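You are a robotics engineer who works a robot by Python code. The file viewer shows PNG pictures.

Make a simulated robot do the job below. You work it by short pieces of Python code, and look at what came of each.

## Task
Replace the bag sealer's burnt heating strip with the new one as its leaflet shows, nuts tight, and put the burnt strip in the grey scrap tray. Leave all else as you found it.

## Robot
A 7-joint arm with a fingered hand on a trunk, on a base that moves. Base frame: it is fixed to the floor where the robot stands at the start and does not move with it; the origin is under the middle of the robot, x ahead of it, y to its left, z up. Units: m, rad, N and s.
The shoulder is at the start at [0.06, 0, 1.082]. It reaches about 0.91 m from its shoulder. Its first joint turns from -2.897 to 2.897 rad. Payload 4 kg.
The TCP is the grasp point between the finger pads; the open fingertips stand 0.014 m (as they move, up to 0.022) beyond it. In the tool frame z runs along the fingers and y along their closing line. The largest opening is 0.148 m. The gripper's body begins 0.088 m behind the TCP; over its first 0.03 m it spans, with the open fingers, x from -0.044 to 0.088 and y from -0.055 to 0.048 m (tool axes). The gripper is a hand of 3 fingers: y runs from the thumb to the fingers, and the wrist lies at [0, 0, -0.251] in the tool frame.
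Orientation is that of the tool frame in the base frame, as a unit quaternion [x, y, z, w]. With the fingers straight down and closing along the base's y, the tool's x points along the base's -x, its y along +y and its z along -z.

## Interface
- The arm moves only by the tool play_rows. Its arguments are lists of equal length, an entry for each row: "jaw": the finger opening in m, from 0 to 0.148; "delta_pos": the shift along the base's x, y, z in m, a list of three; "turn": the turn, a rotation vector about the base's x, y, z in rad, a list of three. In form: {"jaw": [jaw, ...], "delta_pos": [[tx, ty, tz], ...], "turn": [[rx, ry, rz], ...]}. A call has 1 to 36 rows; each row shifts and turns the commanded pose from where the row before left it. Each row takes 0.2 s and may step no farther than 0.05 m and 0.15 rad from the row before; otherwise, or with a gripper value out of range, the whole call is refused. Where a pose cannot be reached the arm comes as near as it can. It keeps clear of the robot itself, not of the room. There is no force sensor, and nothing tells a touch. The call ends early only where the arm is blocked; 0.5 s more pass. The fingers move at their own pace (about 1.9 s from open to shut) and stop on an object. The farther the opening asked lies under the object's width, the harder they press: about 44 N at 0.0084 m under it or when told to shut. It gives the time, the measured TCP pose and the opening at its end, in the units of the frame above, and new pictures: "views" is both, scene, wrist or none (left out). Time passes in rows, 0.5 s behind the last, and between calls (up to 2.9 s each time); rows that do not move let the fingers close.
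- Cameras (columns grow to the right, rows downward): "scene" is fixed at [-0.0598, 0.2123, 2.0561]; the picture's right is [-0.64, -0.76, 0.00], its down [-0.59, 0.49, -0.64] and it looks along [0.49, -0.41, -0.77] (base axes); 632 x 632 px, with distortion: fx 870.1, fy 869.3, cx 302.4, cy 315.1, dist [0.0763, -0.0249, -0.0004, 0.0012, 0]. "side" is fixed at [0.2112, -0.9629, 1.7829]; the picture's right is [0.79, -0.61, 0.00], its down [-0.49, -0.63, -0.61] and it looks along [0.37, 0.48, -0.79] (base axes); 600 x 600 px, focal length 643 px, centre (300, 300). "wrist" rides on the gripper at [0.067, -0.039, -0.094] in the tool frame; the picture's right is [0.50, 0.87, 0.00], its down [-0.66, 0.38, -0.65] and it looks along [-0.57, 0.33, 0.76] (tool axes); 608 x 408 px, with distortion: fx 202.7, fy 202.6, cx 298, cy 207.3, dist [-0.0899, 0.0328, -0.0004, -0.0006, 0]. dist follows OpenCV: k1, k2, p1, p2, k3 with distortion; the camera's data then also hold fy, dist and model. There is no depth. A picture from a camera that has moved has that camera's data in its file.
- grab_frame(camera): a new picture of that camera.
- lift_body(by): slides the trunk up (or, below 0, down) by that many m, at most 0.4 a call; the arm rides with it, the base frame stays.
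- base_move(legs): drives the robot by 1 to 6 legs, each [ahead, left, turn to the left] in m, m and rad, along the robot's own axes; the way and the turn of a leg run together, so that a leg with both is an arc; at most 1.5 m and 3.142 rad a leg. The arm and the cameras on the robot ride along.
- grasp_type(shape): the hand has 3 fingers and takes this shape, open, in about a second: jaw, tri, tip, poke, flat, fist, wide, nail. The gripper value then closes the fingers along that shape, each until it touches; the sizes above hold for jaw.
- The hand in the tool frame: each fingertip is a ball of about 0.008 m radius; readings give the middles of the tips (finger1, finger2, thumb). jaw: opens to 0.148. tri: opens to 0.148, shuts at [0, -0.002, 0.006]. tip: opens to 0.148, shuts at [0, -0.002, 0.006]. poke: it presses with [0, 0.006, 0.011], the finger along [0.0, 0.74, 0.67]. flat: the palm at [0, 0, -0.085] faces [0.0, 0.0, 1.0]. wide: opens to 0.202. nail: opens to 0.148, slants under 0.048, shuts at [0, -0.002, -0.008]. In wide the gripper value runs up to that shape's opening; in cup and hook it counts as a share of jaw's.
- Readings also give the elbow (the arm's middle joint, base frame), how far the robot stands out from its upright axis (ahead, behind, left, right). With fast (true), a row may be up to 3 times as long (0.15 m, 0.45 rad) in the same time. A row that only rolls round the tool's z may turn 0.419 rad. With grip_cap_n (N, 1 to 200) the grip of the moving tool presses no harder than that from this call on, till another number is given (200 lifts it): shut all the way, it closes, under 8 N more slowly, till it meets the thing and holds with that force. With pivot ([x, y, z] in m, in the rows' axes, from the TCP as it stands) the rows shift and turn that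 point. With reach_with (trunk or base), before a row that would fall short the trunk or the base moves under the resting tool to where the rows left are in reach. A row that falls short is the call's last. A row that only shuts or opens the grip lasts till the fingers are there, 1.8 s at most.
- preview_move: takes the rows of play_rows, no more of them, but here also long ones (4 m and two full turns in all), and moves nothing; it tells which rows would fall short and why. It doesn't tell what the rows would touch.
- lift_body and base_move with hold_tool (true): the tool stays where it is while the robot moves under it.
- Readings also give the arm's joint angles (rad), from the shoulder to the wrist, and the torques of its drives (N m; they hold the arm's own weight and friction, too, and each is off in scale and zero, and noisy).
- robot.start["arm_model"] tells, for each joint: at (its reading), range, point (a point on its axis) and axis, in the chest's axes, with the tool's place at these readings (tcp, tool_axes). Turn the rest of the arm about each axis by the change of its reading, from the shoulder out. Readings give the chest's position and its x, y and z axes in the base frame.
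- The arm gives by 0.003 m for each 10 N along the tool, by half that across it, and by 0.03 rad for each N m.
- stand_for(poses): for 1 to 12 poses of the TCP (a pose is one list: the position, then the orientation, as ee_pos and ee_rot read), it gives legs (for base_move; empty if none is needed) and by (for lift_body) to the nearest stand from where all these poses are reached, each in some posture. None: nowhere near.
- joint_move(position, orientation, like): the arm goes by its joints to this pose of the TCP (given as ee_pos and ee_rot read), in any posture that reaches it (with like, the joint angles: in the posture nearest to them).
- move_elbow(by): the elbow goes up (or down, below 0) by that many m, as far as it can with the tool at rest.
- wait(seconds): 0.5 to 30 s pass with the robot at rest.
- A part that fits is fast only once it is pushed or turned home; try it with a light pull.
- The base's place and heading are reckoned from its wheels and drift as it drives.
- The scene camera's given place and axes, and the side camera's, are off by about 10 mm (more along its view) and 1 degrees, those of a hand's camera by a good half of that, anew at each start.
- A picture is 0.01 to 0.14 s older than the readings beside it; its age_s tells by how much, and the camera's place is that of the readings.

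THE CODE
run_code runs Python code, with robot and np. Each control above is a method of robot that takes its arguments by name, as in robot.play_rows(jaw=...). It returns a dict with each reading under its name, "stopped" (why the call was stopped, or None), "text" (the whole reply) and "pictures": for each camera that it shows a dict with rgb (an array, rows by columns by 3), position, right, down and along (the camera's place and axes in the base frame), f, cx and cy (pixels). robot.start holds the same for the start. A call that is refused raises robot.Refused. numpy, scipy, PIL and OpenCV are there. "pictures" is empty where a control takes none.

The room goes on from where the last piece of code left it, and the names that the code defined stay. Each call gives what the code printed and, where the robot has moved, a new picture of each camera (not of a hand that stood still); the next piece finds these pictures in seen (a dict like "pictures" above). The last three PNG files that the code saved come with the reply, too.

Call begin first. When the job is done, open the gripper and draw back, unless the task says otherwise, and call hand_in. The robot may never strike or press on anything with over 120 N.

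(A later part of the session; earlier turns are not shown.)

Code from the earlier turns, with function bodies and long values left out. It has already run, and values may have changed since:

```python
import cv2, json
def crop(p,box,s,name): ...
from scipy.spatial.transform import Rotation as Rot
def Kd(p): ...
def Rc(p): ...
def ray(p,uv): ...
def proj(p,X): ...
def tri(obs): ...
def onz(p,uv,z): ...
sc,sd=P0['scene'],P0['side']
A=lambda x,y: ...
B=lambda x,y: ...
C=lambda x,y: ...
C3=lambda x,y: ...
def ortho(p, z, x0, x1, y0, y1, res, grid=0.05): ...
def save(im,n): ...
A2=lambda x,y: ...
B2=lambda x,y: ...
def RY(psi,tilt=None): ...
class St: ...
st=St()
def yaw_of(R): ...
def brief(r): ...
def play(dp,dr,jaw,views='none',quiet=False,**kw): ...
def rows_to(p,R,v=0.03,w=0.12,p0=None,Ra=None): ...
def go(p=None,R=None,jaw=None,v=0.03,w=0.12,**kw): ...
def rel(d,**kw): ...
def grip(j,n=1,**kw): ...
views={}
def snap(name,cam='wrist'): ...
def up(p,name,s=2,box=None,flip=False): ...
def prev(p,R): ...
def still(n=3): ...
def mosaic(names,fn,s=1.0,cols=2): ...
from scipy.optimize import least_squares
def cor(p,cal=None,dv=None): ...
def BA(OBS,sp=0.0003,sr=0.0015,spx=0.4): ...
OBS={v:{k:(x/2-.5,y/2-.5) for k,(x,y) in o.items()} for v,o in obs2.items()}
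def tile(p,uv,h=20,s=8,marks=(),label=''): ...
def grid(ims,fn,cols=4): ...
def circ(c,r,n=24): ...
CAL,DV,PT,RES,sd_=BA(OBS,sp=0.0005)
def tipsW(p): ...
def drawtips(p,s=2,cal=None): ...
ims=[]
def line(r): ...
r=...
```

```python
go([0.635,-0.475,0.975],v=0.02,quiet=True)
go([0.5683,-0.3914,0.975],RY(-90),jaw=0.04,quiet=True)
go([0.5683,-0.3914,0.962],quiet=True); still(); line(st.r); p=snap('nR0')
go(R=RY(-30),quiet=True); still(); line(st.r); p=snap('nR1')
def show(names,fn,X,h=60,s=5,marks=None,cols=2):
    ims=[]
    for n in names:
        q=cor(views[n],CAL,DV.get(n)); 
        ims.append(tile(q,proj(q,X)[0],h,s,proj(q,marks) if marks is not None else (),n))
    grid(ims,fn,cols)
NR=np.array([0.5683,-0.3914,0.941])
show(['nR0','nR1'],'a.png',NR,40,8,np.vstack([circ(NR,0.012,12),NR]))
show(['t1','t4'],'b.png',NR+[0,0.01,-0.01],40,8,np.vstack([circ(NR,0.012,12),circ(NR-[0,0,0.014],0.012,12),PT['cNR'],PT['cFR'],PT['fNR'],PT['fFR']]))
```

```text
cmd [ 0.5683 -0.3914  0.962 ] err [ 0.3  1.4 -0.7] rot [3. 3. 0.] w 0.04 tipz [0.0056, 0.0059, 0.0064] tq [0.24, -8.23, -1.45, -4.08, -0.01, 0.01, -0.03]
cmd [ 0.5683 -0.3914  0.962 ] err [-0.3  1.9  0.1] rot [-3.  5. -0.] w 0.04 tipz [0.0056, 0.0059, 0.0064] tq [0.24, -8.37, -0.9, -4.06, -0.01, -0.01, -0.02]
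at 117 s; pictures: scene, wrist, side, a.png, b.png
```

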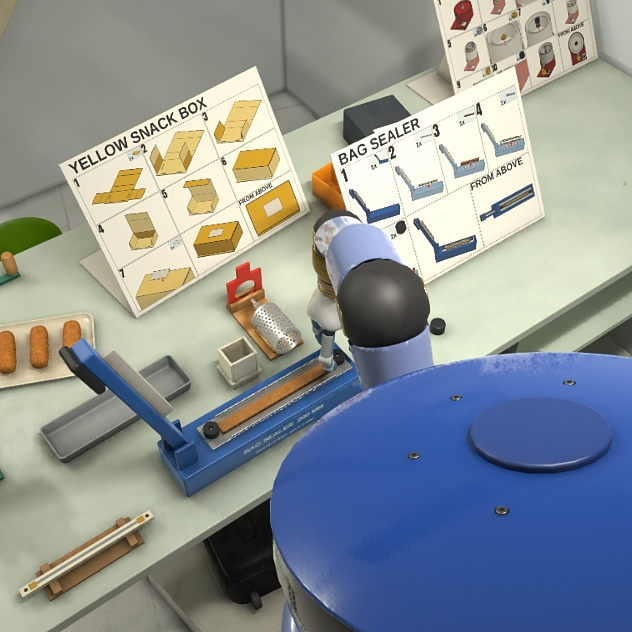

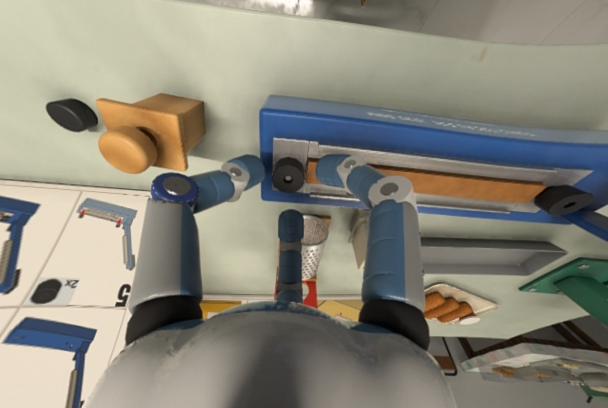

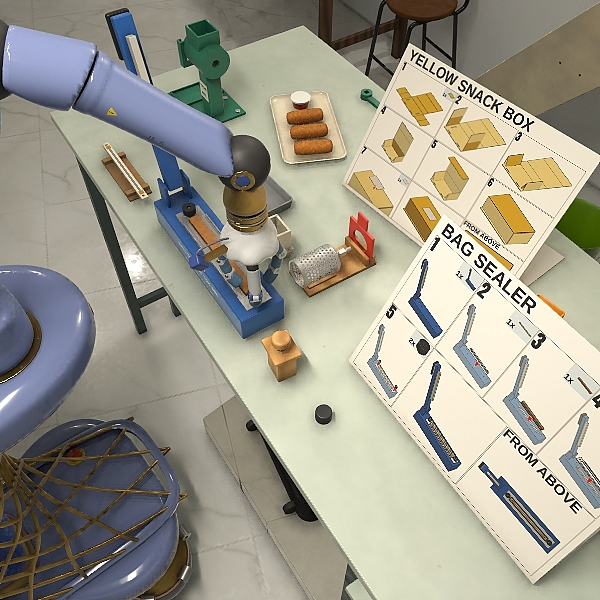

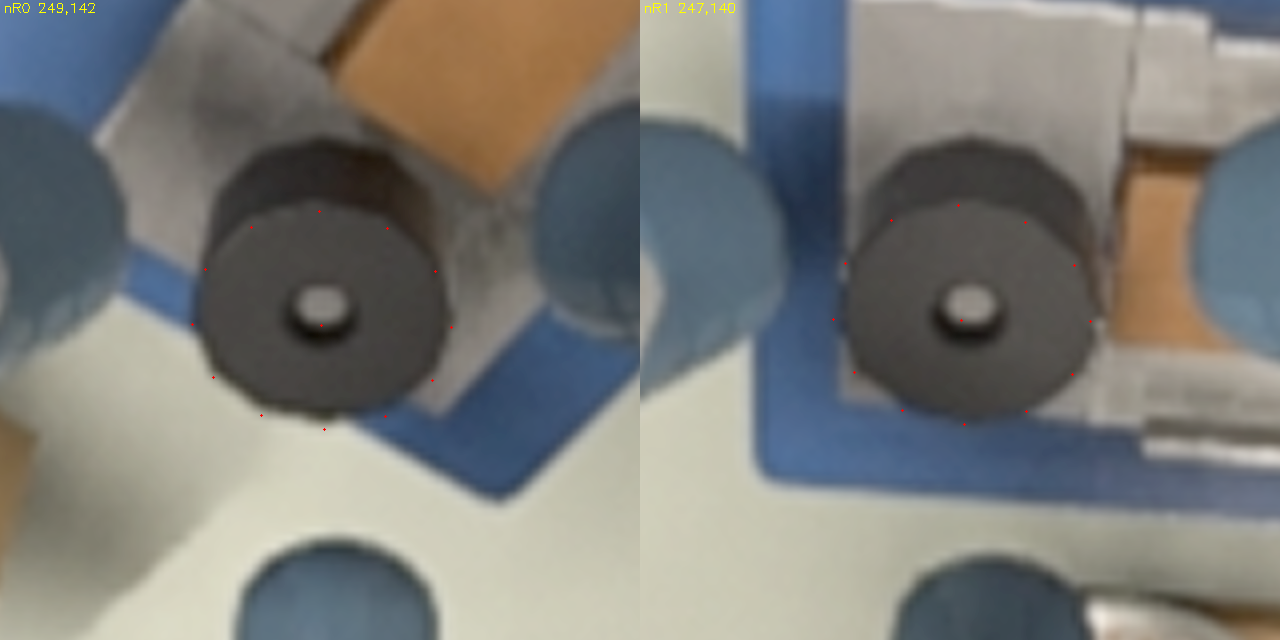

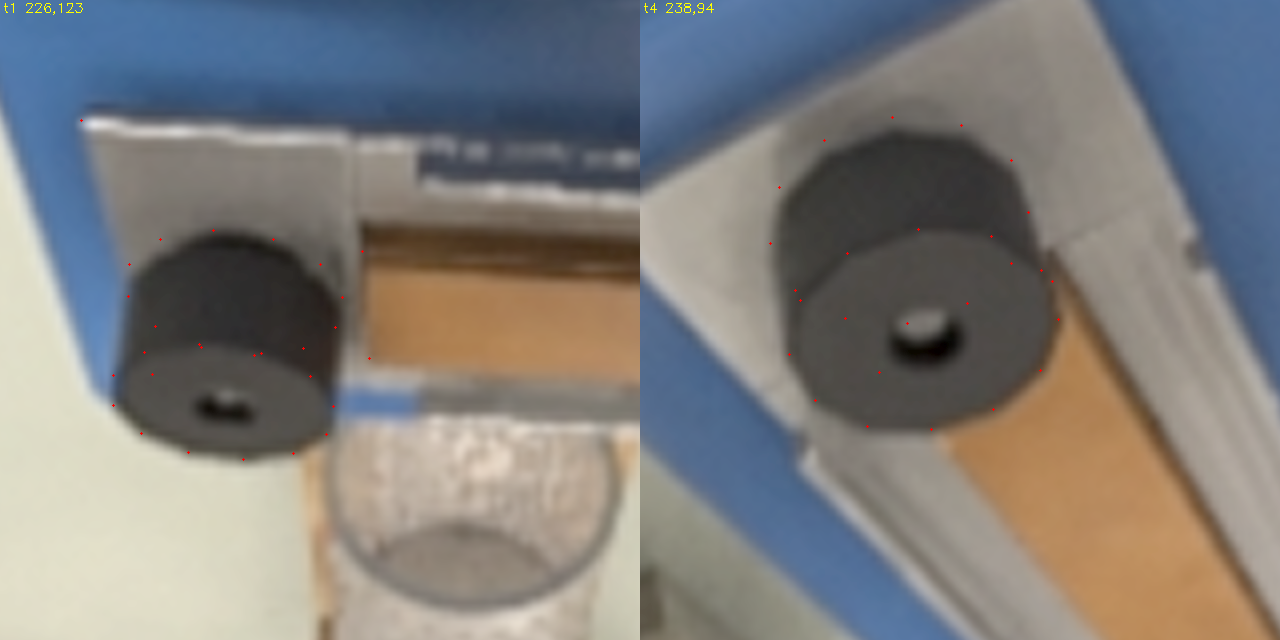

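```python
from scipy.ndimage import map_coordinates
from scipy.spatial import ConvexHull
def gray(p): return np.log(p['rgb'].astype(float).mean(2)+8)
def nut_sil(q,c,r=0.0118,h=0.013,n=48,Rn=None):
    a=circ([0,0,0],r,n); X=np.vstack([a,a-[0,0,h]])
    if Rn is not None: X=Rn.apply(X)
    X=X+c; u=proj(q,X); hv=ConvexHull(u).vertices
    uu=u[hv]; t=np.roll(uu,-1,0)-np.roll(uu,1,0); t/=np.linalg.norm(t,axis=1)[:,None]
    nrm=np.stack([t[:,1],-t[:,0]],1)
    return hv,uu,nrm
def edge_search(G,u,nrm,L=3,sign=1,step=0.25):
    s=np.arange(-L,L+1e-6,step)
    P=u[:,None,:]+s[None,:,None]*nrm[:,None,:]
    I=map_coordinates(G,[P[...,1],P[...,0]],order=1,mode='nearest')
    k=int(round(0.75/step)); g=(I[:,2*k:]-I[:,:-2*k]); g=np.abs(g) if sign==0 else g*sign; ss=s[k:-k]
    j=g.argmax(1); gm=g.max(1)
    w=np.clip(g-0.6*gm[:,None],0,None)*(np.abs(ss[None]-ss[j][:,None])<1.1)
    off=(w*ss).sum(1)/np.maximum(w.sum(1),1e-9)
    return off,gm
def fit_nut(qs,c0,free=(0,1),r=0.0118,h=0.013,thr=12):
    x=np.r_[c0,r,h].astype(float); free=list(free)
    for it,L in enumerate((5,3,2.5,2.5)):
        D=[]
        for q in qs:
            G=q['rgb'].astype(float).max(2)
            hv,u,nrm=nut_sil(q,x[:3],x[3],x[4]); off,gm=edge_search(G,u,nrm,L); ok=gm>thr
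            D.append((q,hv[ok],(u+off[:,None]*nrm)[ok],nrm[ok]))
        def f(z):
            y=x.copy(); y[free]=z; a=circ([0,0,0],y[3],48); X=np.vstack([a,a-[0,0,y[4]]])+y[:3]
            return np.concatenate([((proj(q,X[hv])-t)*n).sum(1) for q,hv,t,n in D])
        s=least_squares(f,x[free],loss='cauchy',f_scale=0.4,x_scale=0.001); x[free]=s.x
    return x,float(np.median(np.abs(s.fun))),len(s.fun)
vsR=['c1','c2','c3','c7','v1','t1','t2','t3','t4','nR0','nR1']
print(fit_nut([cor(views[n],CAL,DV.get(n)) for n in vsR],NR,free=(0,1,2,3,4)))
for n in vsR: print(n,fit_nut([cor(views[n],CAL,DV.get(n))],NR))
vsL=['c5','c6','t5','t2','v1','g148','t1']
NL=np.array([0.5886,-0.1552,0.941])
print(fit_nut([cor(views[n],CAL,DV.get(n)) for n in vsL],NL,free=(0,1,2)))
for n in vsL: print(n,fit_nut([cor(views[n],CAL,DV.get(n))],NL))
```

```text
(array([ 0.5685, -0.3912,  0.9412,  0.012 ,  0.0126]), 0.30045485162394997, 535)
c1 (array([ 0.5686, -0.3913,  0.941 ,  0.0118,  0.013 ]), 0.27853450880783115, 50)
c2 (array([ 0.5684, -0.3912,  0.941 ,  0.0118,  0.013 ]), 0.22384330737450434, 47)
c3 (array([ 0.5679, -0.3917,  0.941 ,  0.0118,  0.013 ]), 0.2458164871383266, 38)
c7 (array([ 0.5686, -0.3908,  0.941 ,  0.0118,  0.013 ]), 0.2466216005935043, 49)
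v1 (array([ 0.5693, -0.3919,  0.941 ,  0.0118,  0.013 ]), 0.17111942626832505, 50)
t1 (array([ 0.5691, -0.3914,  0.941 ,  0.0118,  0.013 ]), 0.17549547347193312, 50)
t2 (array([ 0.5692, -0.3915,  0.941 ,  0.0118,  0.013 ]), 0.23990100716003693, 50)
t3 (array([ 0.5684, -0.392 ,  0.941 ,  0.0118,  0.013 ]), 0.36031770796724144, 46)
t4 (array([ 0.5685, -0.3909,  0.941 ,  0.0118,  0.013 ]), 0.2600460817670314, 50)
nR0 (array([ 0.5679, -0.3909,  0.941 ,  0.0118,  0.013 ]), 0.18110093498560526, 49)
nR1 (array([ 0.5681, -0.3907,  0.941 ,  0.0118,  0.013 ]), 0.32546973497310905, 50)
(array([ 0.5892, -0.1544,  0.9424,  0.0118,  0.013 ]), 0.32120523463685363, 288)
c5 (array([ 0.59  , -0.1537,  0.941 ,  0.0118,  0.013 ]), 0.2545782821051876, 50)
c6 (array([ 0.5894, -0.1529,  0.941 ,  0.0118,  0.013 ]), 0.16335658467240233, 50)
t5 (array([ 0.5894, -0.1525,  0.941 ,  0.0118,  0.013 ]), 0.14566205925910491, 48)
t2 (array([ 0.5903, -0.1529,  0.941 ,  0.0118,  0.013 ]), 0.1547627143356861, 50)
v1 (array([ 0.5904, -0.1527,  0.941 ,  0.0118,  0.013 ]), 0.17531290329340604, 50)
g148 (array([ 0.5996, -0.1513,  0.941 ,  0.0118,  0.013 ]), 0.2616537202211726, 22)
t1 (array([ 0.5901, -0.1535,  0.941 ,  0.0118,  0.013 ]), 0.8167144309055033, 37)
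at 117 s; pictures: none, as the robot has not moved
```

```python
NR=np.array([0.5685,-0.3912,0.9412]); NL=np.array([0.5895,-0.153,0.9412])
st.psi=-30.
def spin(dpsi,dz=0.,step=0.2,jaw=None,**kw):
    n=int(max(1,np.ceil(abs(np.radians(dpsi))/step)))
    r=play([np.array([0,0,dz/n])]*n,[np.array([0,0,np.radians(dpsi)/n])]*n,[st.jaw if jaw is None else jaw]*n,quiet=True,**kw); st.psi+=dpsi; return r
print(st.R.as_matrix()[:,2])
go([NR[0],NR[1],0.962],quiet=True)
spin(-180,step=0.14); brief(st.r)
go([NR[0],NR[1],0.9445],v=0.006,quiet=True); still(); line(st.r); snap('nR2')
grip(0.0,1,quiet=True,grip_cap_n=20); still(); line(st.r); print(st.r['fingertips']); snap('nR3')
for n in ('nR2','nR3'): print(fit_nut([cor(views[n])],NR))
show(['nR2','nR3'],'a.png',NR,60,5)
```

```text
[-0.  0. -1.]
t 122.6 pos [0.5698, -0.3893, 0.963] yaw 149.9 zax [ 0.0014 -0.0025 -1.    ] w 0.04 q [-0.361, 0.607, -1.084, 1.873, 0.621, 1.047, 1.119] stop None
cmd [ 0.5685 -0.3912  0.9445] err [1.4 0.6 0.2] rot [ 3. -3. -0.] w 0.0393 tipz [0.0056, 0.0059, 0.0055] tq [0.5, -7.38, -2.38, -3.02, -0.05, -0.16, -0.06]
cmd [ 0.5685 -0.3912  0.9445] err [ 1.5  1.  -0.5] rot [ 1. -2. -2.] w 0.0196 tipz [0.004, 0.0051, 0.0041] tq [0.85, -7.67, -3.25, -3.29, -0.27, -0.41, -0.07]
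[[0.0152, 0.0088, 0.004], [-0.0152, 0.008, 0.0051], [0.0005, -0.0141, 0.0041]]
(array([ 0.5676, -0.393 ,  0.9412,  0.0118,  0.013 ]), 0.340128868706686, 44)
(array([ 0.569 , -0.3915,  0.9412,  0.0118,  0.013 ]), 0.32581813609479454, 33)
at 127 s; pictures: scene, wrist, side, a.png
```

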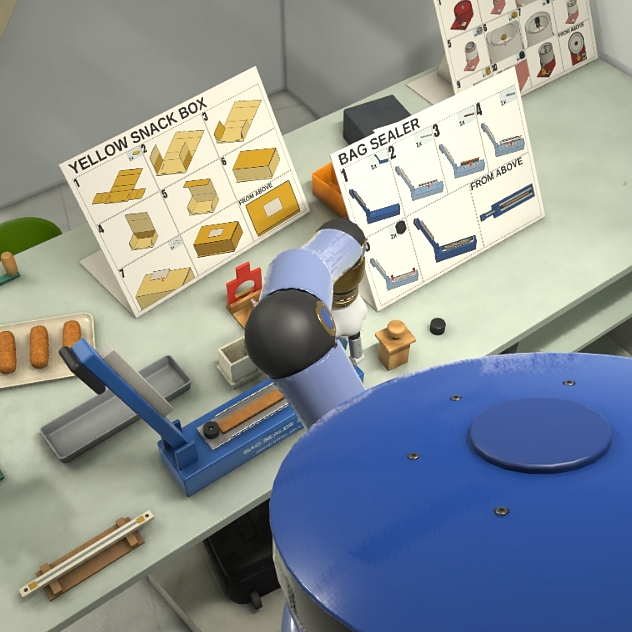

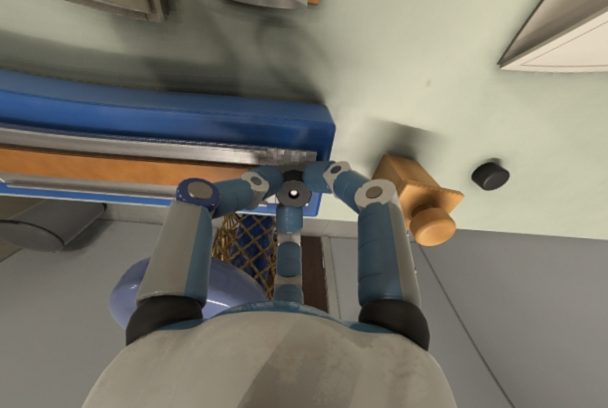

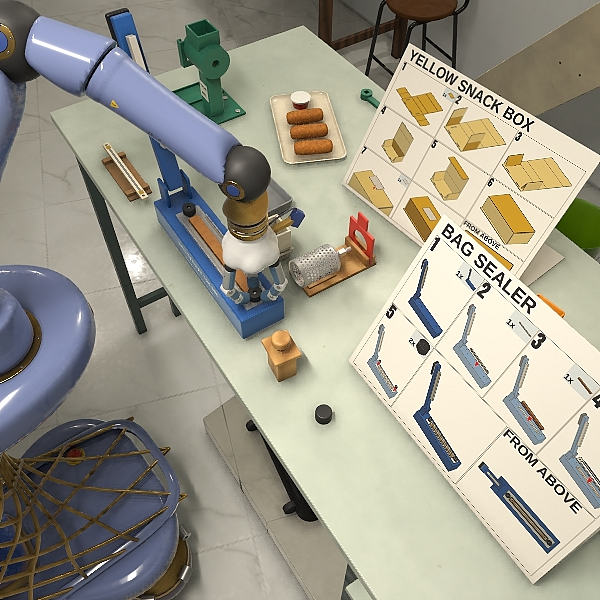

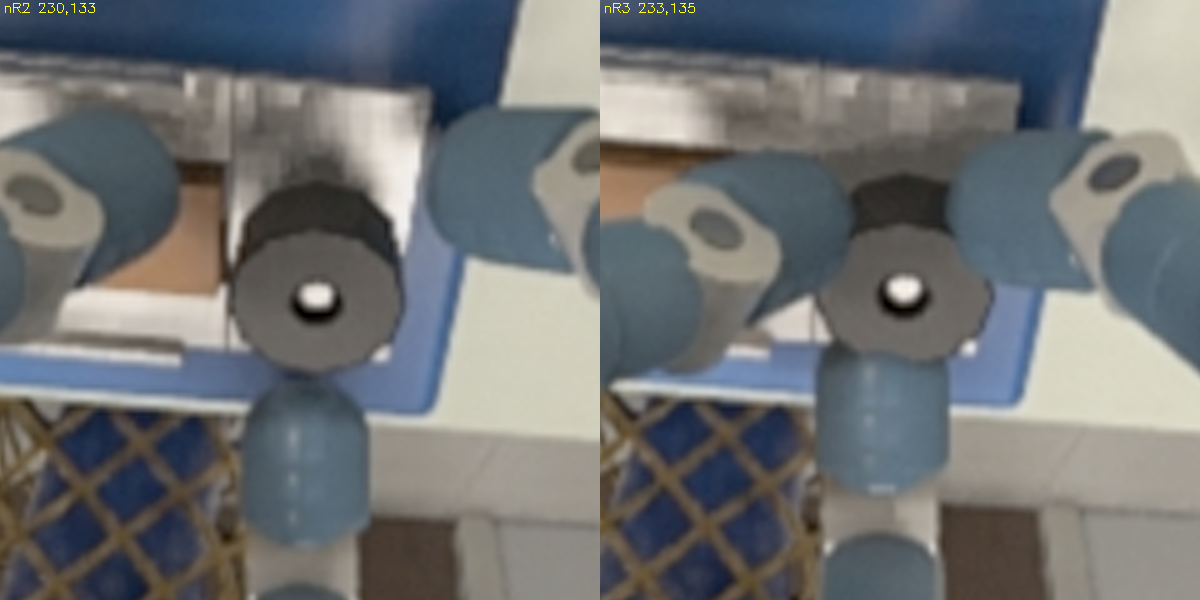

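```python
def nut_off(c,name='tmp',h=0.0126):
    p=snap(name); q=cor(p); x,m,n=fit_nut([q],c,r=0.012,h=h)
    # offset of the nut from the tool axis at the tips' height
    t=p['ee_pos']+p['ee_R'].apply([0,0,0.006])
    return x[:2]-t[:2],m,n
def centre(c,tol=0.0004,it=3,name='tmp'):
    for i in range(it):
        d,m,n=nut_off(c,name); print('  off',np.round(d*1000,2),'res %.2f n %d'%(m,n),'cmd',st.p)
        if np.linalg.norm(d)<tol or np.linalg.norm(d)>0.005 or n<20: break
        rel([d[0],d[1],0],quiet=True)
    return d
grip(0.036,1,quiet=True); rel([0,0,0.003],quiet=True)
spin(-35,step=0.14); 
go([st.p[0],st.p[1],0.9425],v=0.003,quiet=True); line(st.r)
centre(NR,name='nR2'); line(st.r)
grip(0.0,1,quiet=True,grip_cap_n=20); still(); line(st.r); print(st.r['fingertips'],st.r['joint angles']); print(nut_off(NR,'nR3'))
show(['nR2','nR3'],'a.png',NR,60,5)
```

```text
cmd [ 0.5685 -0.3912  0.9425] err [0.1 1.5 0. ] rot [-1. -2.  1.] w 0.0367 tipz [0.0068, 0.0058, 0.0052] tq [-0.18, -8.24, -3.02, -3.01, 0.13, 0.08, -0.08]
  off [-0.18 -3.11] res 0.22 n 43 cmd [ 0.5685 -0.3912  0.9425]
  off [-1.22 -0.31] res 0.18 n 43 cmd [ 0.5683 -0.3943  0.9425]
  off [1.88 0.72] res 0.15 n 43 cmd [ 0.5671 -0.3946  0.9425]
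cmd [ 0.569  -0.3939  0.9425] err [0.  1.  0.4] rot [-1. -2.  1.] w 0.0367 tipz [0.0068, 0.0058, 0.0052] tq [0.15, -8.34, -3.3, -3.45, -0.01, -0.01, 0.01]
cmd [ 0.569  -0.3939  0.9425] err [ 0.2 -0.3 -0.3] rot [-3. -1.  1.] w 0.0209 tipz [0.0059, 0.005, 0.005] tq [-0.66, -8.48, -3.23, -4.11, 0.52, 0.01, -0.05]
[[0.0143, 0.0096, 0.0059], [-0.0152, 0.0091, 0.005], [-0.0002, -0.0176, 0.005]] [-0.389, 0.714, -1.161, 1.894, 0.759, 1.059, 1.613]
(array([-0.001,  0.003]), 0.19593727818196027, 37)
at 135 s; pictures: scene, wrist, side, a.png
```

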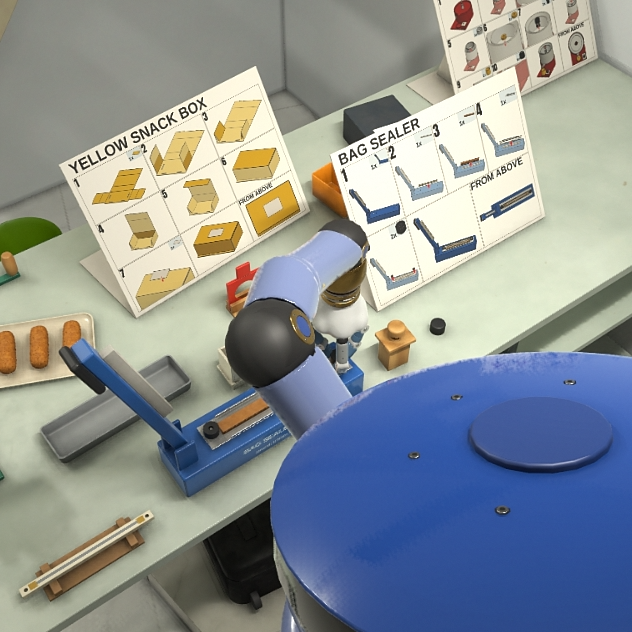

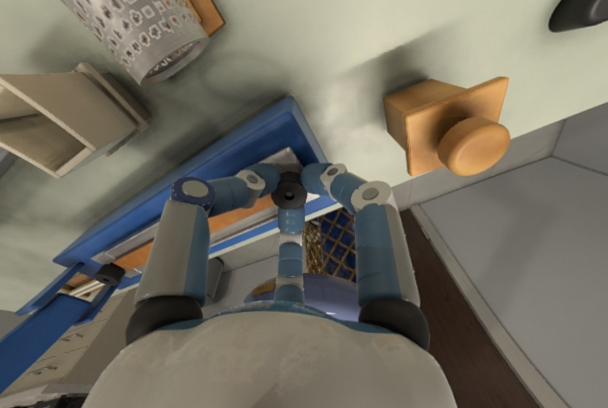

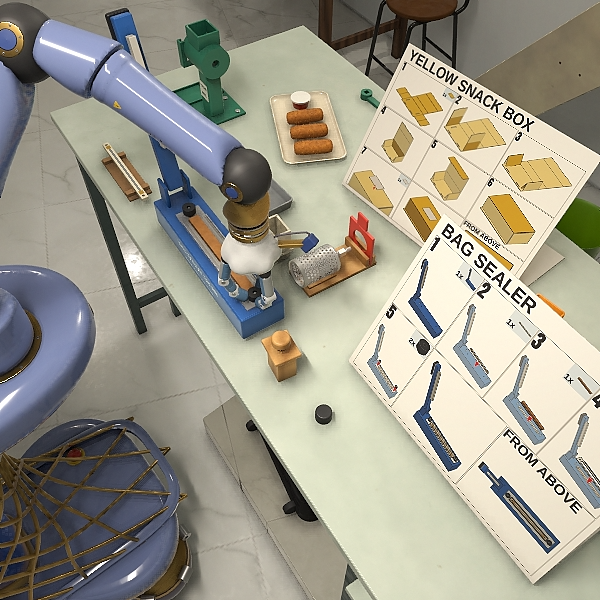

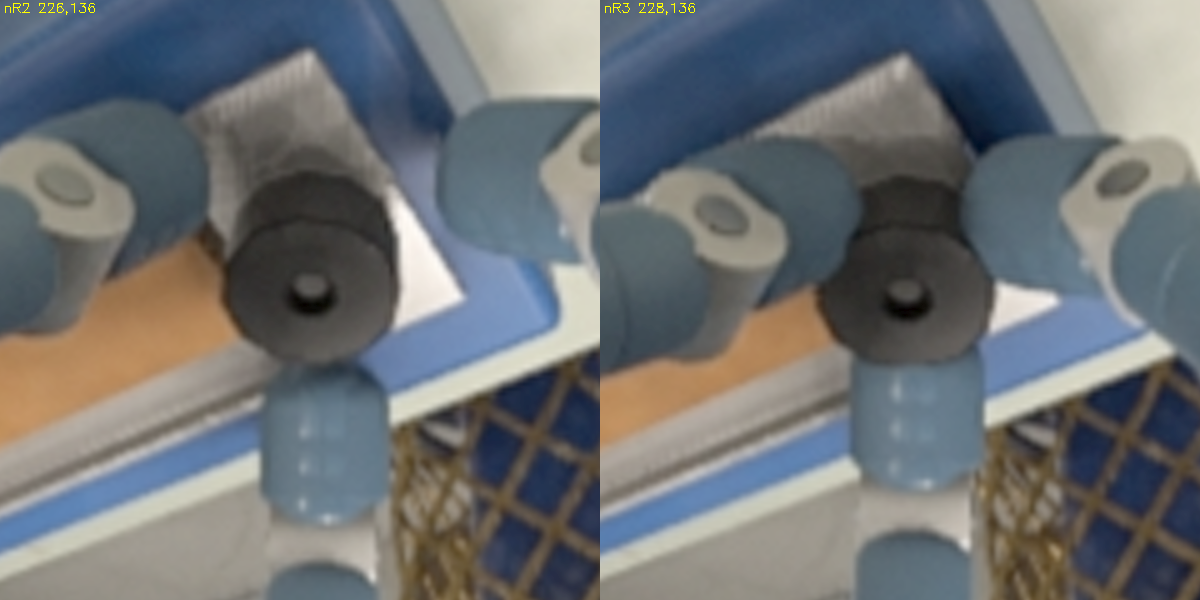

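```python
for n in ['v1','c1','c2','c3','c5','c7','nR0','nR1','nR2','nR3']:
    p=views[n]; print(n,p['ee_R'].inv().apply(p['position']-p['ee_pos'])*1000,(p['ee_R'].inv()*Rot.from_matrix(Rc(p).T)).as_rotvec(),p['age_s'])
for i in range(3):
    r=robot.grab_frame(camera='wrist'); print(r['text'][:300],r['pictures']['wrist']['position'])
print(seen['wrist']['position'], st.r['ee_pos'])
```

```text
v1 [ 67.4961 -38.1945 -93.9748] [-0.6458 -0.3734  0.9986] 0.12
c1 [ 67.6348 -38.1206 -93.3115] [-0.6448 -0.3748  1.0007] 0.108
c2 [ 68.3368 -39.6538 -91.7791] [-0.6449 -0.3736  1.0001] 0.126
c3 [ 67.9551 -38.7237 -94.1586] [-0.6451 -0.3731  1.0032] 0.112
c5 [ 67.5337 -38.3185 -93.2504] [-0.6457 -0.3738  0.9985] 0.116
c7 [ 65.38   -37.9894 -93.2865] [-0.6445 -0.374   0.9995] 0.108
nR0 [ 67.9618 -38.7618 -92.3988] [-0.6457 -0.3729  0.9992] 0.122
nR1 [ 67.847  -38.0043 -93.5235] [-0.6456 -0.3721  1.0004] 0.103
nR2 [ 68.3242 -39.8647 -92.9422] [-0.6449 -0.3724  1.0006] 0.124
nR3 [ 65.7157 -39.0989 -94.643 ] [-0.644  -0.3739  0.9998] 0.122
taken [ 0.6324 -0.4369  1.037 ]
taken [ 0.6324 -0.4369  1.037 ]
taken [ 0.6324 -0.4369  1.037 ]
[ 0.6324 -0.4369  1.037 ] [0.5692, -0.3942, 0.9422]
at 135 s; pictures: none, as the robot has not moved
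```

```python
allv=[v for v in views.values()]
Tp=np.mean([p['ee_R'].inv().apply(p['position']-p['ee_pos']) for p in allv],0)
TR=Rot.from_quat([(p['ee_R'].inv()*Rot.from_matrix(Rc(p).T)).as_quat() for p in allv]).mean()
print(Tp,TR.as_matrix().T)
Tp=np.array([0.0671,-0.0387,-0.0937])
def cam_at(p,pos,R):
    q=dict(p); q['position']=pos+R.apply(Tp); M=(R*TR).as_matrix(); q['right'],q['down'],q['along']=M.T; q['ee_pos']=np.array(pos); q['ee_R']=R; return q
def fuse(p,cmd=None):
    R2=Rot.from_matrix(Rc(p).T)*TR.inv(); p2=p['position']-R2.apply(Tp)
    R=Rot.from_quat([R2.as_quat(),p['ee_R'].as_quat()]).mean(); pos=(p2+p['ee_pos'])/2
    if cmd is not None: pos=(2*pos+cmd)/3
    q=cam_at(p,pos,R); q['raw']=(p['ee_pos'],p2); q['cmd']=cmd; return q
for n in list(views): views[n]=fuse(views[n])
def snap(name,cam='wrist'):
    r=robot.grab_frame(camera=cam); p=dict(r['pictures'][cam]); p['ee_pos']=np.array(st.r['ee_pos']); p['ee_R']=Rot.from_quat(st.r['ee_rot']); p['tips']=st.r['fingertips']
    if cam=='wrist': p=fuse(p,st.p.copy())
    views[name]=p; return p
CAL,DV,PT,RES,sd_=BA(OBS,sp=0.0004,sr=0.001); print(CAL,sd_[:6]); print(PT)
print(fit_nut([cor(views[n],CAL,DV.get(n)) for n in vsR],NR,free=(0,1,2,3,4)))
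go([0.5685,-0.3925,0.9425],quiet=True); line(st.r); print(nut_off(NR,'u0'))
for i in range(4):
    spin(15,step=0.1); line(st.r)
print(nut_off(NR,'u1'))
show(['u0','u1'],'a.png',NR,60,5)
```

```text
[ 0.0675 -0.0385 -0.0933] [[ 0.4996  0.8662  0.001 ]
 [-0.6552  0.3787 -0.6537]
 [-0.5666  0.3259  0.7568]]
[ 0.0056  0.0061 -0.0135  0.0049  0.0014 -0.0087] [0.0004 0.0008 0.0007 0.0029 0.002  0.0021]
{'cFL': array([ 0.5974, -0.1688,  0.9297]), 'cFR': array([ 0.5798, -0.378 ,  0.9285]), 'cNL': array([ 0.5785, -0.1672,  0.9265]), 'cNR': array([ 0.5601, -0.3764,  0.9274]), 'fFR': array([ 0.5903, -0.4066,  0.924 ]), 'fNL': array([ 0.5676, -0.1383,  0.9227]), 'fNR': array([ 0.5437, -0.4027,  0.9237]), 'nutL': array([ 0.5891, -0.1546,  0.9416]), 'nutR': array([ 0.5682, -0.3917,  0.9407]), 'spot': array([ 0.6264, -0.5044,  0.8587])}
(array([ 0.5683, -0.3915,  0.9419,  0.0121,  0.0125]), 0.2802061454095976, 531)
cmd [ 0.5685 -0.3925  0.9425] err [ 0.4 -1.5 -0.1] rot [-3. -1.  0.] w 0.0206 tipz [0.0063, 0.005, 0.005] tq [-1.3, -8.84, -2.69, -3.72, 0.72, 0.51, -0.09]
(array([-0.0009,  0.0015]), 0.2605195180861808, 40)
cmd [ 0.5685 -0.3925  0.9425] err [ 0.5 -2.  -1.3] rot [ -5.  -2. -12.] w 0.0212 tipz [0.0048, 0.0053, 0.005] tq [-1.6, -8.63, -2.15, -3.29, 0.4, 1.28, -0.21]
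cmd [ 0.5685 -0.3925  0.9425] err [ 4.3 -1.6 -1.2] rot [ -2.  -8. -22.] w 0.0215 tipz [0.004, 0.0057, 0.0038] tq [-1.49, -7.91, -1.57, -0.26, -1.29, 2.98, -0.74]
cmd [ 0.5685 -0.3925  0.9425] err [ 4.9  1.1 -0.7] rot [ -4.  -9. -23.] w 0.0202 tipz [0.0012, 0.0067, 0.0047] tq [0.94, -7.74, -2.96, -1.05, -1.85, 1.7, -0.56]
cmd [ 0.5685 -0.3925  0.9425] err [ 3.1 -0.1  3.1] rot [ 2. -8. -3.] w 0.011 tipz [0.0071, 0.0001, 0.0062] tq [0.16, -6.13, -1.31, -0.09, -0.54, 1.62, -0.03]
(array([-0.0017,  0.0041]), 0.522309725502022, 10)
at 140 s; pictures: scene, wrist, side, a.png
```

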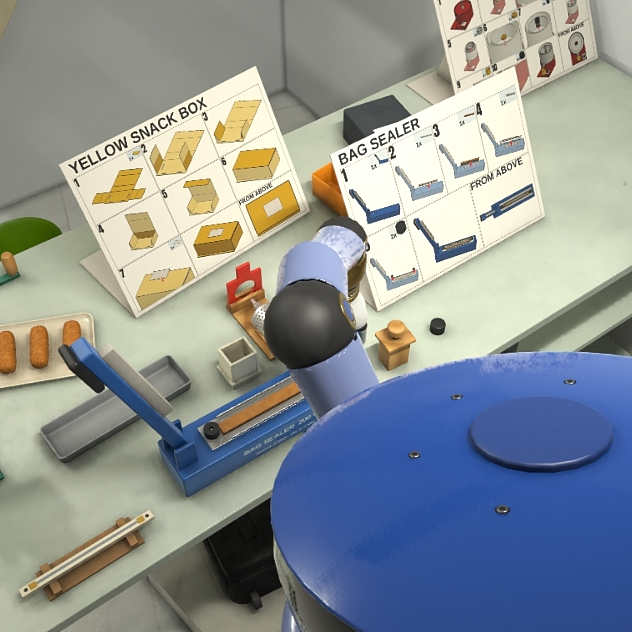

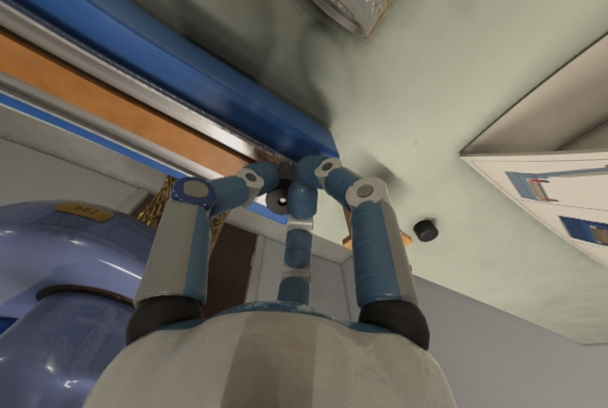

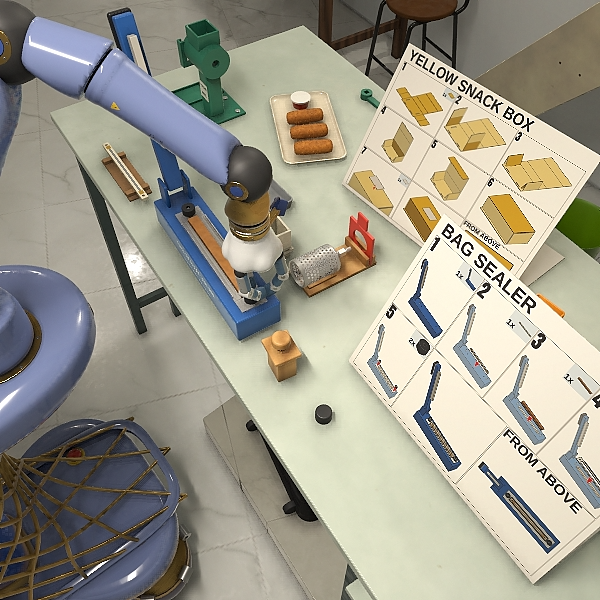

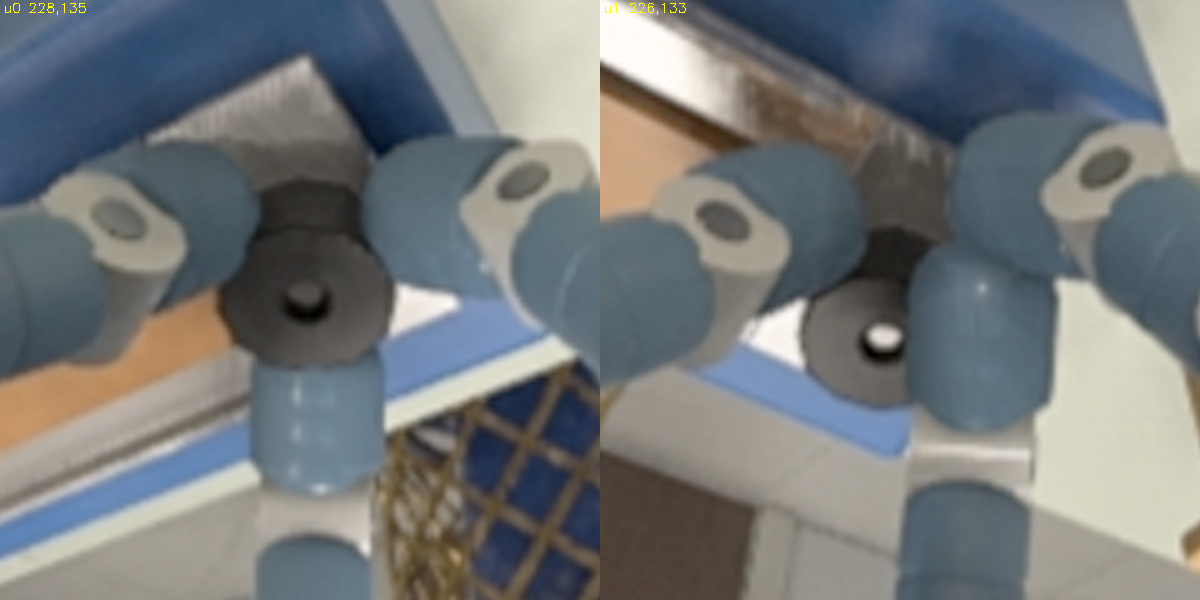

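```python
print(st.r['fingertips'])
play([np.array([0,0,0.004]),np.array([0,0,0.003])],[np.zeros(3)]*2,[0.011,0.04],quiet=True,grip_cap_n=20); grip(0.04,1,quiet=True)
go([0.565,-0.3915,0.965],quiet=True); line(st.r); snap('r0')
spin(155,step=0.14); line(st.r); snap('r1')
for n in ('r0','r1'): print(fit_nut([cor(views[n])],NR+[-0.005,0,0],r=0.012,h=0.0126))
show(['r0','r1'],'a.png',NR,60,5)
s2=robot.grab_frame(camera='side')['pictures']['side']
save(np.hstack([cv2.resize(x['rgb'][150:400,130:330],None,fx=3,fy=3,interpolation=cv2.INTER_CUBIC) for x in (sd,s2)]),'b.png')
```

```text
[[0.0165, 0.0039, 0.0071], [0.0062, 0.0059, 0.0001], [-0.0006, -0.0167, 0.0062]]
cmd [ 0.565  -0.3915  0.965 ] err [ 1.   0.6 -0.1] rot [ 2. -2. -5.] w 0.0392 tipz [0.0063, 0.0058, 0.006] tq [0.05, -7.47, -2.39, -4.02, -0.04, 0.06, 0.01]
cmd [ 0.565  -0.3915  0.965 ] err [0.2 0.4 0. ] rot [-0.  6. -0.] w 0.0392 tipz [0.0063, 0.0058, 0.006] tq [0.16, -8.5, -0.96, -4.2, -0.05, 0.0, 0.03]
(array([ 0.5602, -0.3915,  0.9412,  0.012 ,  0.0126]), 0.2914788699604932, 50)
(array([ 0.5609, -0.3917,  0.9412,  0.012 ,  0.0126]), 0.23054253845955838, 49)
at 147 s; pictures: scene, wrist, side, a.png, b.png
```

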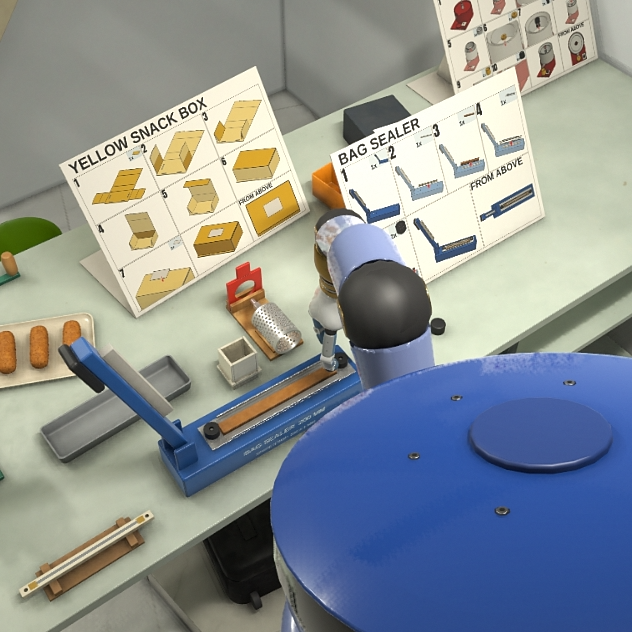

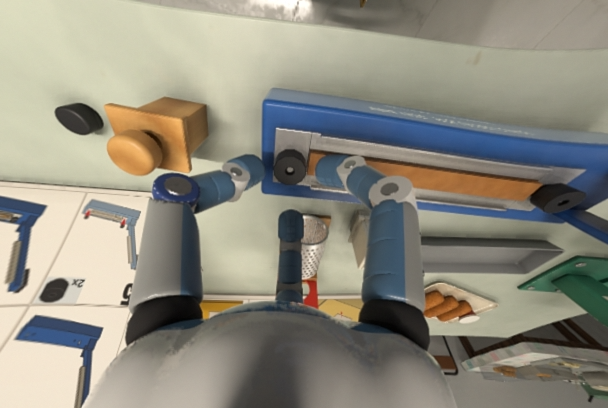

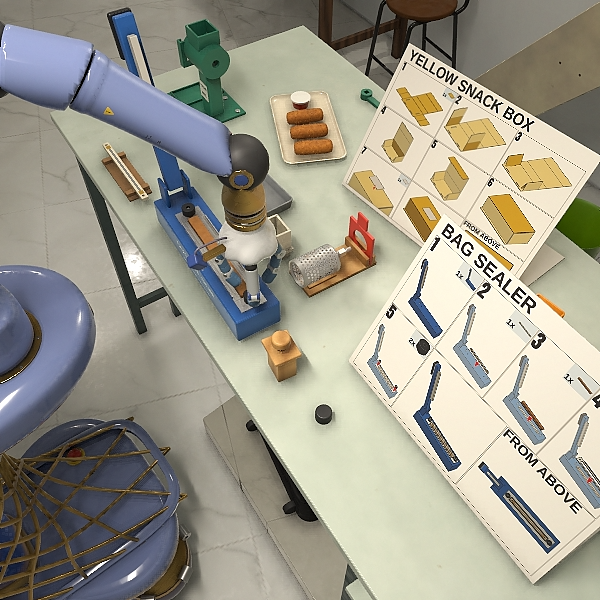

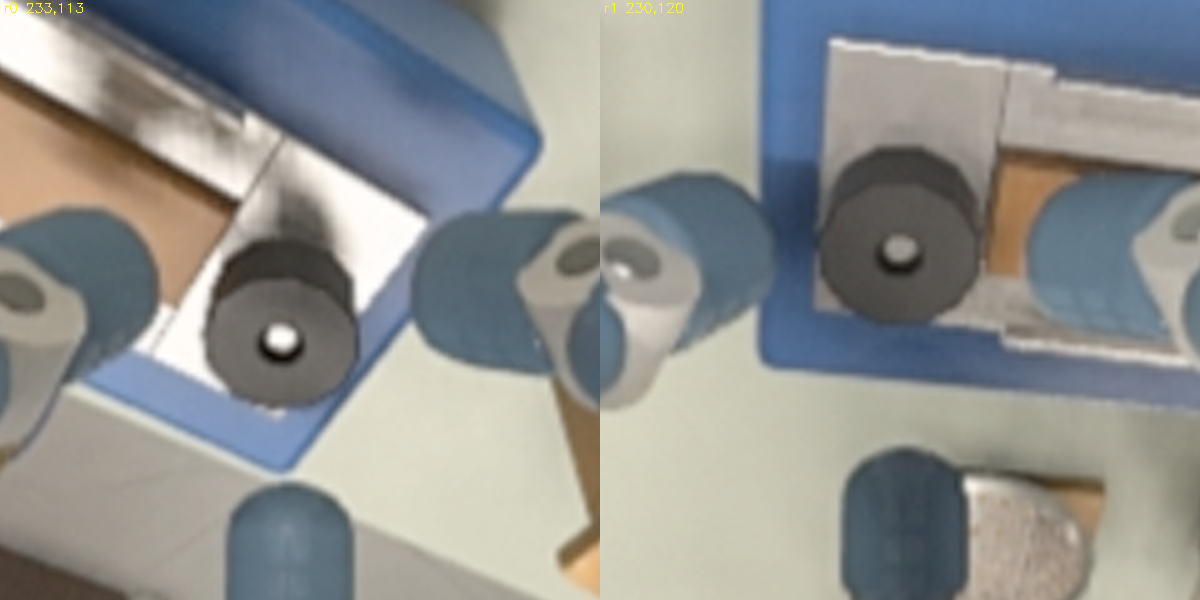

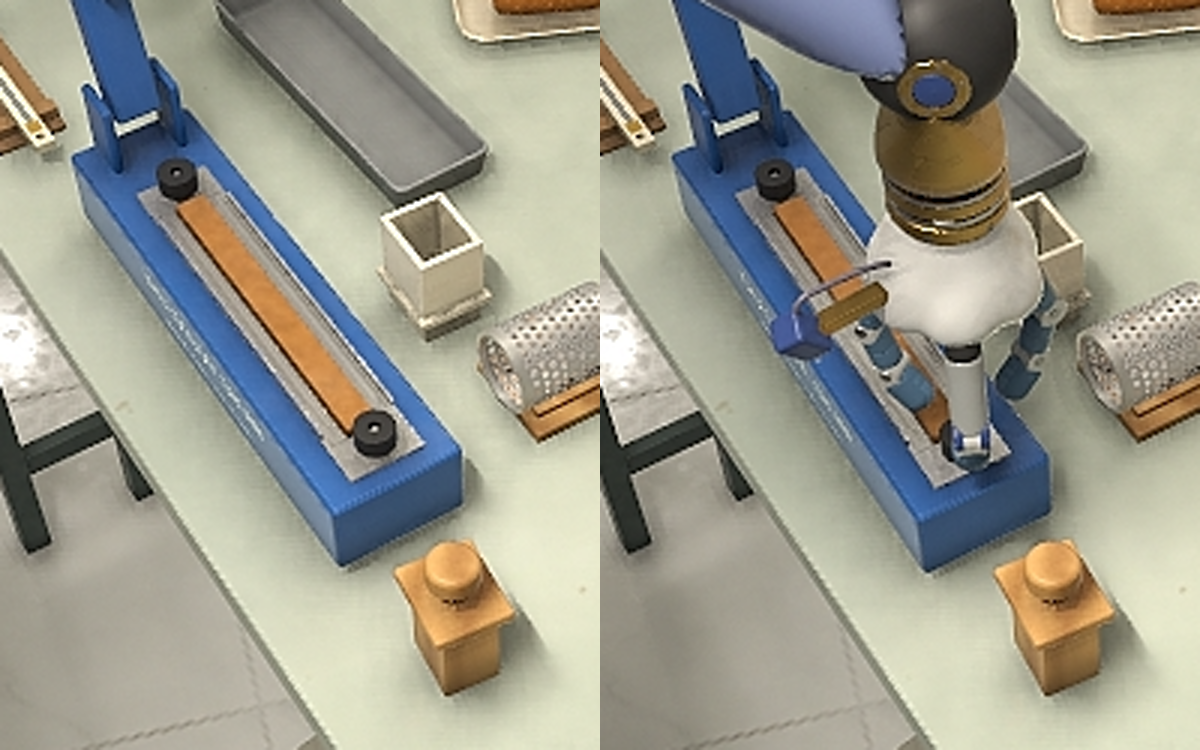

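```python
def nut_phase(q,c,r=0.012,h=0.0126):
    x,_,_=fit_nut([q],c,r=r,h=h); n=180
    a=circ([0,0,0],r,n); X=np.vstack([a,a-[0,0,h]])+x[:3]; ang=np.tile(np.linspace(0,2*np.pi,n,endpoint=False),2)
    hv,u,nrm=nut_sil(q,x[:3],r,h,n); off,gm=edge_search(q['rgb'].astype(float).max(2),u,nrm,2.5); ok=(gm>15)&(np.abs(off)<1.2)
    A=np.stack([np.cos(12*ang[hv]),np.sin(12*ang[hv]),np.ones(len(hv)),np.cos(ang[hv]),np.sin(ang[hv]),np.cos(2*ang[hv]),np.sin(2*ang[hv])],1)[ok]
    k=np.linalg.lstsq(A,off[ok],rcond=None)[0]
    return round(np.degrees(np.arctan2(k[1],k[0]))/12%30,1),round(np.hypot(k[0],k[1]),2)
for n in ['c1','c2','c7','t4','nR0','nR1','nR2']: print(n,nut_phase(cor(views[n],CAL,DV.get(n)),NR))
NR=np.array([0.5606,-0.3916,0.9415])
for n in ['r0','r1']: print(n,nut_phase(cor(views[n]),NR))
# cover's height: ortho pairs from opposite sides
ims=[]
for z in (0.926,0.929,0.932):
    row=[ortho(cor(views[n],CAL,DV.get(n)),z,0.53,0.61,-0.41,-0.33,0.00025,0.01) for n in ('c1','c3','t1','t3')]
    ims+=row
grid(ims,'a.png',4)
```

```text
c1 (np.float64(0.1), np.float64(0.19))
c2 (np.float64(3.1), np.float64(0.1))
c7 (np.float64(0.5), np.float64(0.14))
t4 (np.float64(0.8), np.float64(0.19))
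nR0 (np.float64(0.6), np.float64(0.17))
nR1 (np.float64(0.8), np.float64(0.12))
nR2 (np.float64(29.9), np.float64(0.2))
r0 (np.float64(15.6), np.float64(0.23))
r1 (np.float64(15.9), np.float64(0.16))
at 147 s; pictures: a.png
```

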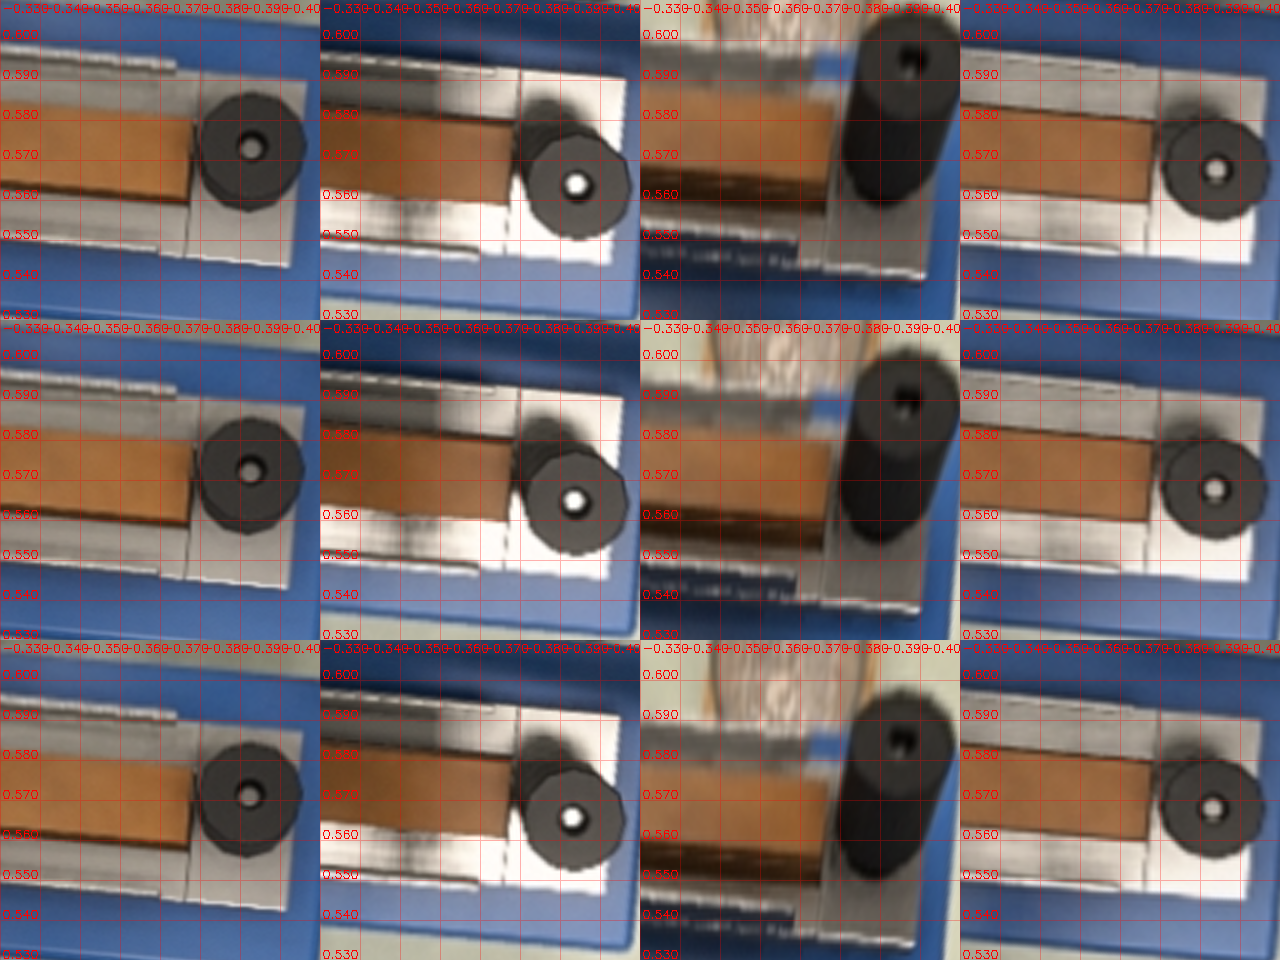

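```python
# finger 1 straight over the cover: psi+150 = 84
spin(-66-st.psi,step=0.14)
go([NR[0],NR[1],0.955],jaw=0.032,quiet=True)
go([NR[0],NR[1],0.9495],v=0.003,quiet=True); line(st.r); print(nut_off(NR))
for i in range(8):
    r=rel([0,0,-0.0007],quiet=True); line(r)
    if r['joint torques'][3]>-3.3: break
rel([0,0,0.003],quiet=True); line(st.r)
```

```text
cmd [ 0.5606 -0.3916  0.9495] err [ 0.6  1.6 -0.3] rot [2. 6. 1.] w 0.032 tipz [0.006, 0.006, 0.0062] tq [-0.06, -8.16, -1.14, -3.88, 0.04, -0.07, 0.03]
(array([-0.0007, -0.0016]), 0.1671890657805524, 45)
cmd [ 0.5606 -0.3916  0.9488] err [0.9 1.9 0.2] rot [2. 3. 1.] w 0.032 tipz [0.006, 0.006, 0.0062] tq [0.35, -7.87, -1.11, -3.73, 0.09, -0.07, -0.07]
cmd [ 0.5606 -0.3916  0.9481] err [ 0.2  0.9 -0.5] rot [2. 3. 1.] w 0.032 tipz [0.006, 0.006, 0.0062] tq [0.37, -8.14, -0.98, -3.87, 0.02, -0.04, -0.05]
cmd [ 0.5606 -0.3916  0.9474] err [0.1 0.9 0.2] rot [2. 3. 1.] w 0.032 tipz [0.006, 0.006, 0.0062] tq [0.17, -8.38, -1.19, -3.89, 0.0, -0.01, -0.02]
cmd [ 0.5606 -0.3916  0.9467] err [ 1.6  2.  -1.8] rot [2. 3. 1.] w 0.032 tipz [0.006, 0.006, 0.0062] tq [0.15, -8.1, -1.14, -3.72, 0.02, -0.03, -0.01]
cmd [ 0.5606 -0.3916  0.946 ] err [ 1.5  2.  -1.1] rot [2. 3. 1.] w 0.032 tipz [0.006, 0.006, 0.0062] tq [0.18, -8.38, -1.18, -3.83, 0.0, 0.03, -0.02]
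cmd [ 0.5606 -0.3916  0.9453] err [ 1.3  2.  -0.6] rot [2. 3. 1.] w 0.0321 tipz [0.006, 0.006, 0.0062] tq [0.51, -8.17, -1.18, -3.81, -0.09, 0.04, -0.07]
cmd [ 0.5606 -0.3916  0.9446] err [1.2 2.  0.1] rot [2. 3. 1.] w 0.0323 tipz [0.006, 0.006, 0.0062] tq [0.32, -8.01, -1.13, -3.71, -0.01, 0.0, -0.08]
cmd [ 0.5606 -0.3916  0.9439] err [1.2 2.1 0.3] rot [2. 3. 1.] w 0.0331 tipz [0.0057, 0.006, 0.0062] tq [0.68, -7.58, -1.06, -3.58, 0.01, -0.04, -0.08]
cmd [ 0.5606 -0.3916  0.9469] err [ 0.3  0.8 -0.1] rot [2. 3. 1.] w 0.0331 tipz [0.006, 0.006, 0.0062] tq [0.09, -8.37, -1.13, -4.11, -0.04, -0.05, -0.03]
at 153 s; pictures: scene, wrist, side
```

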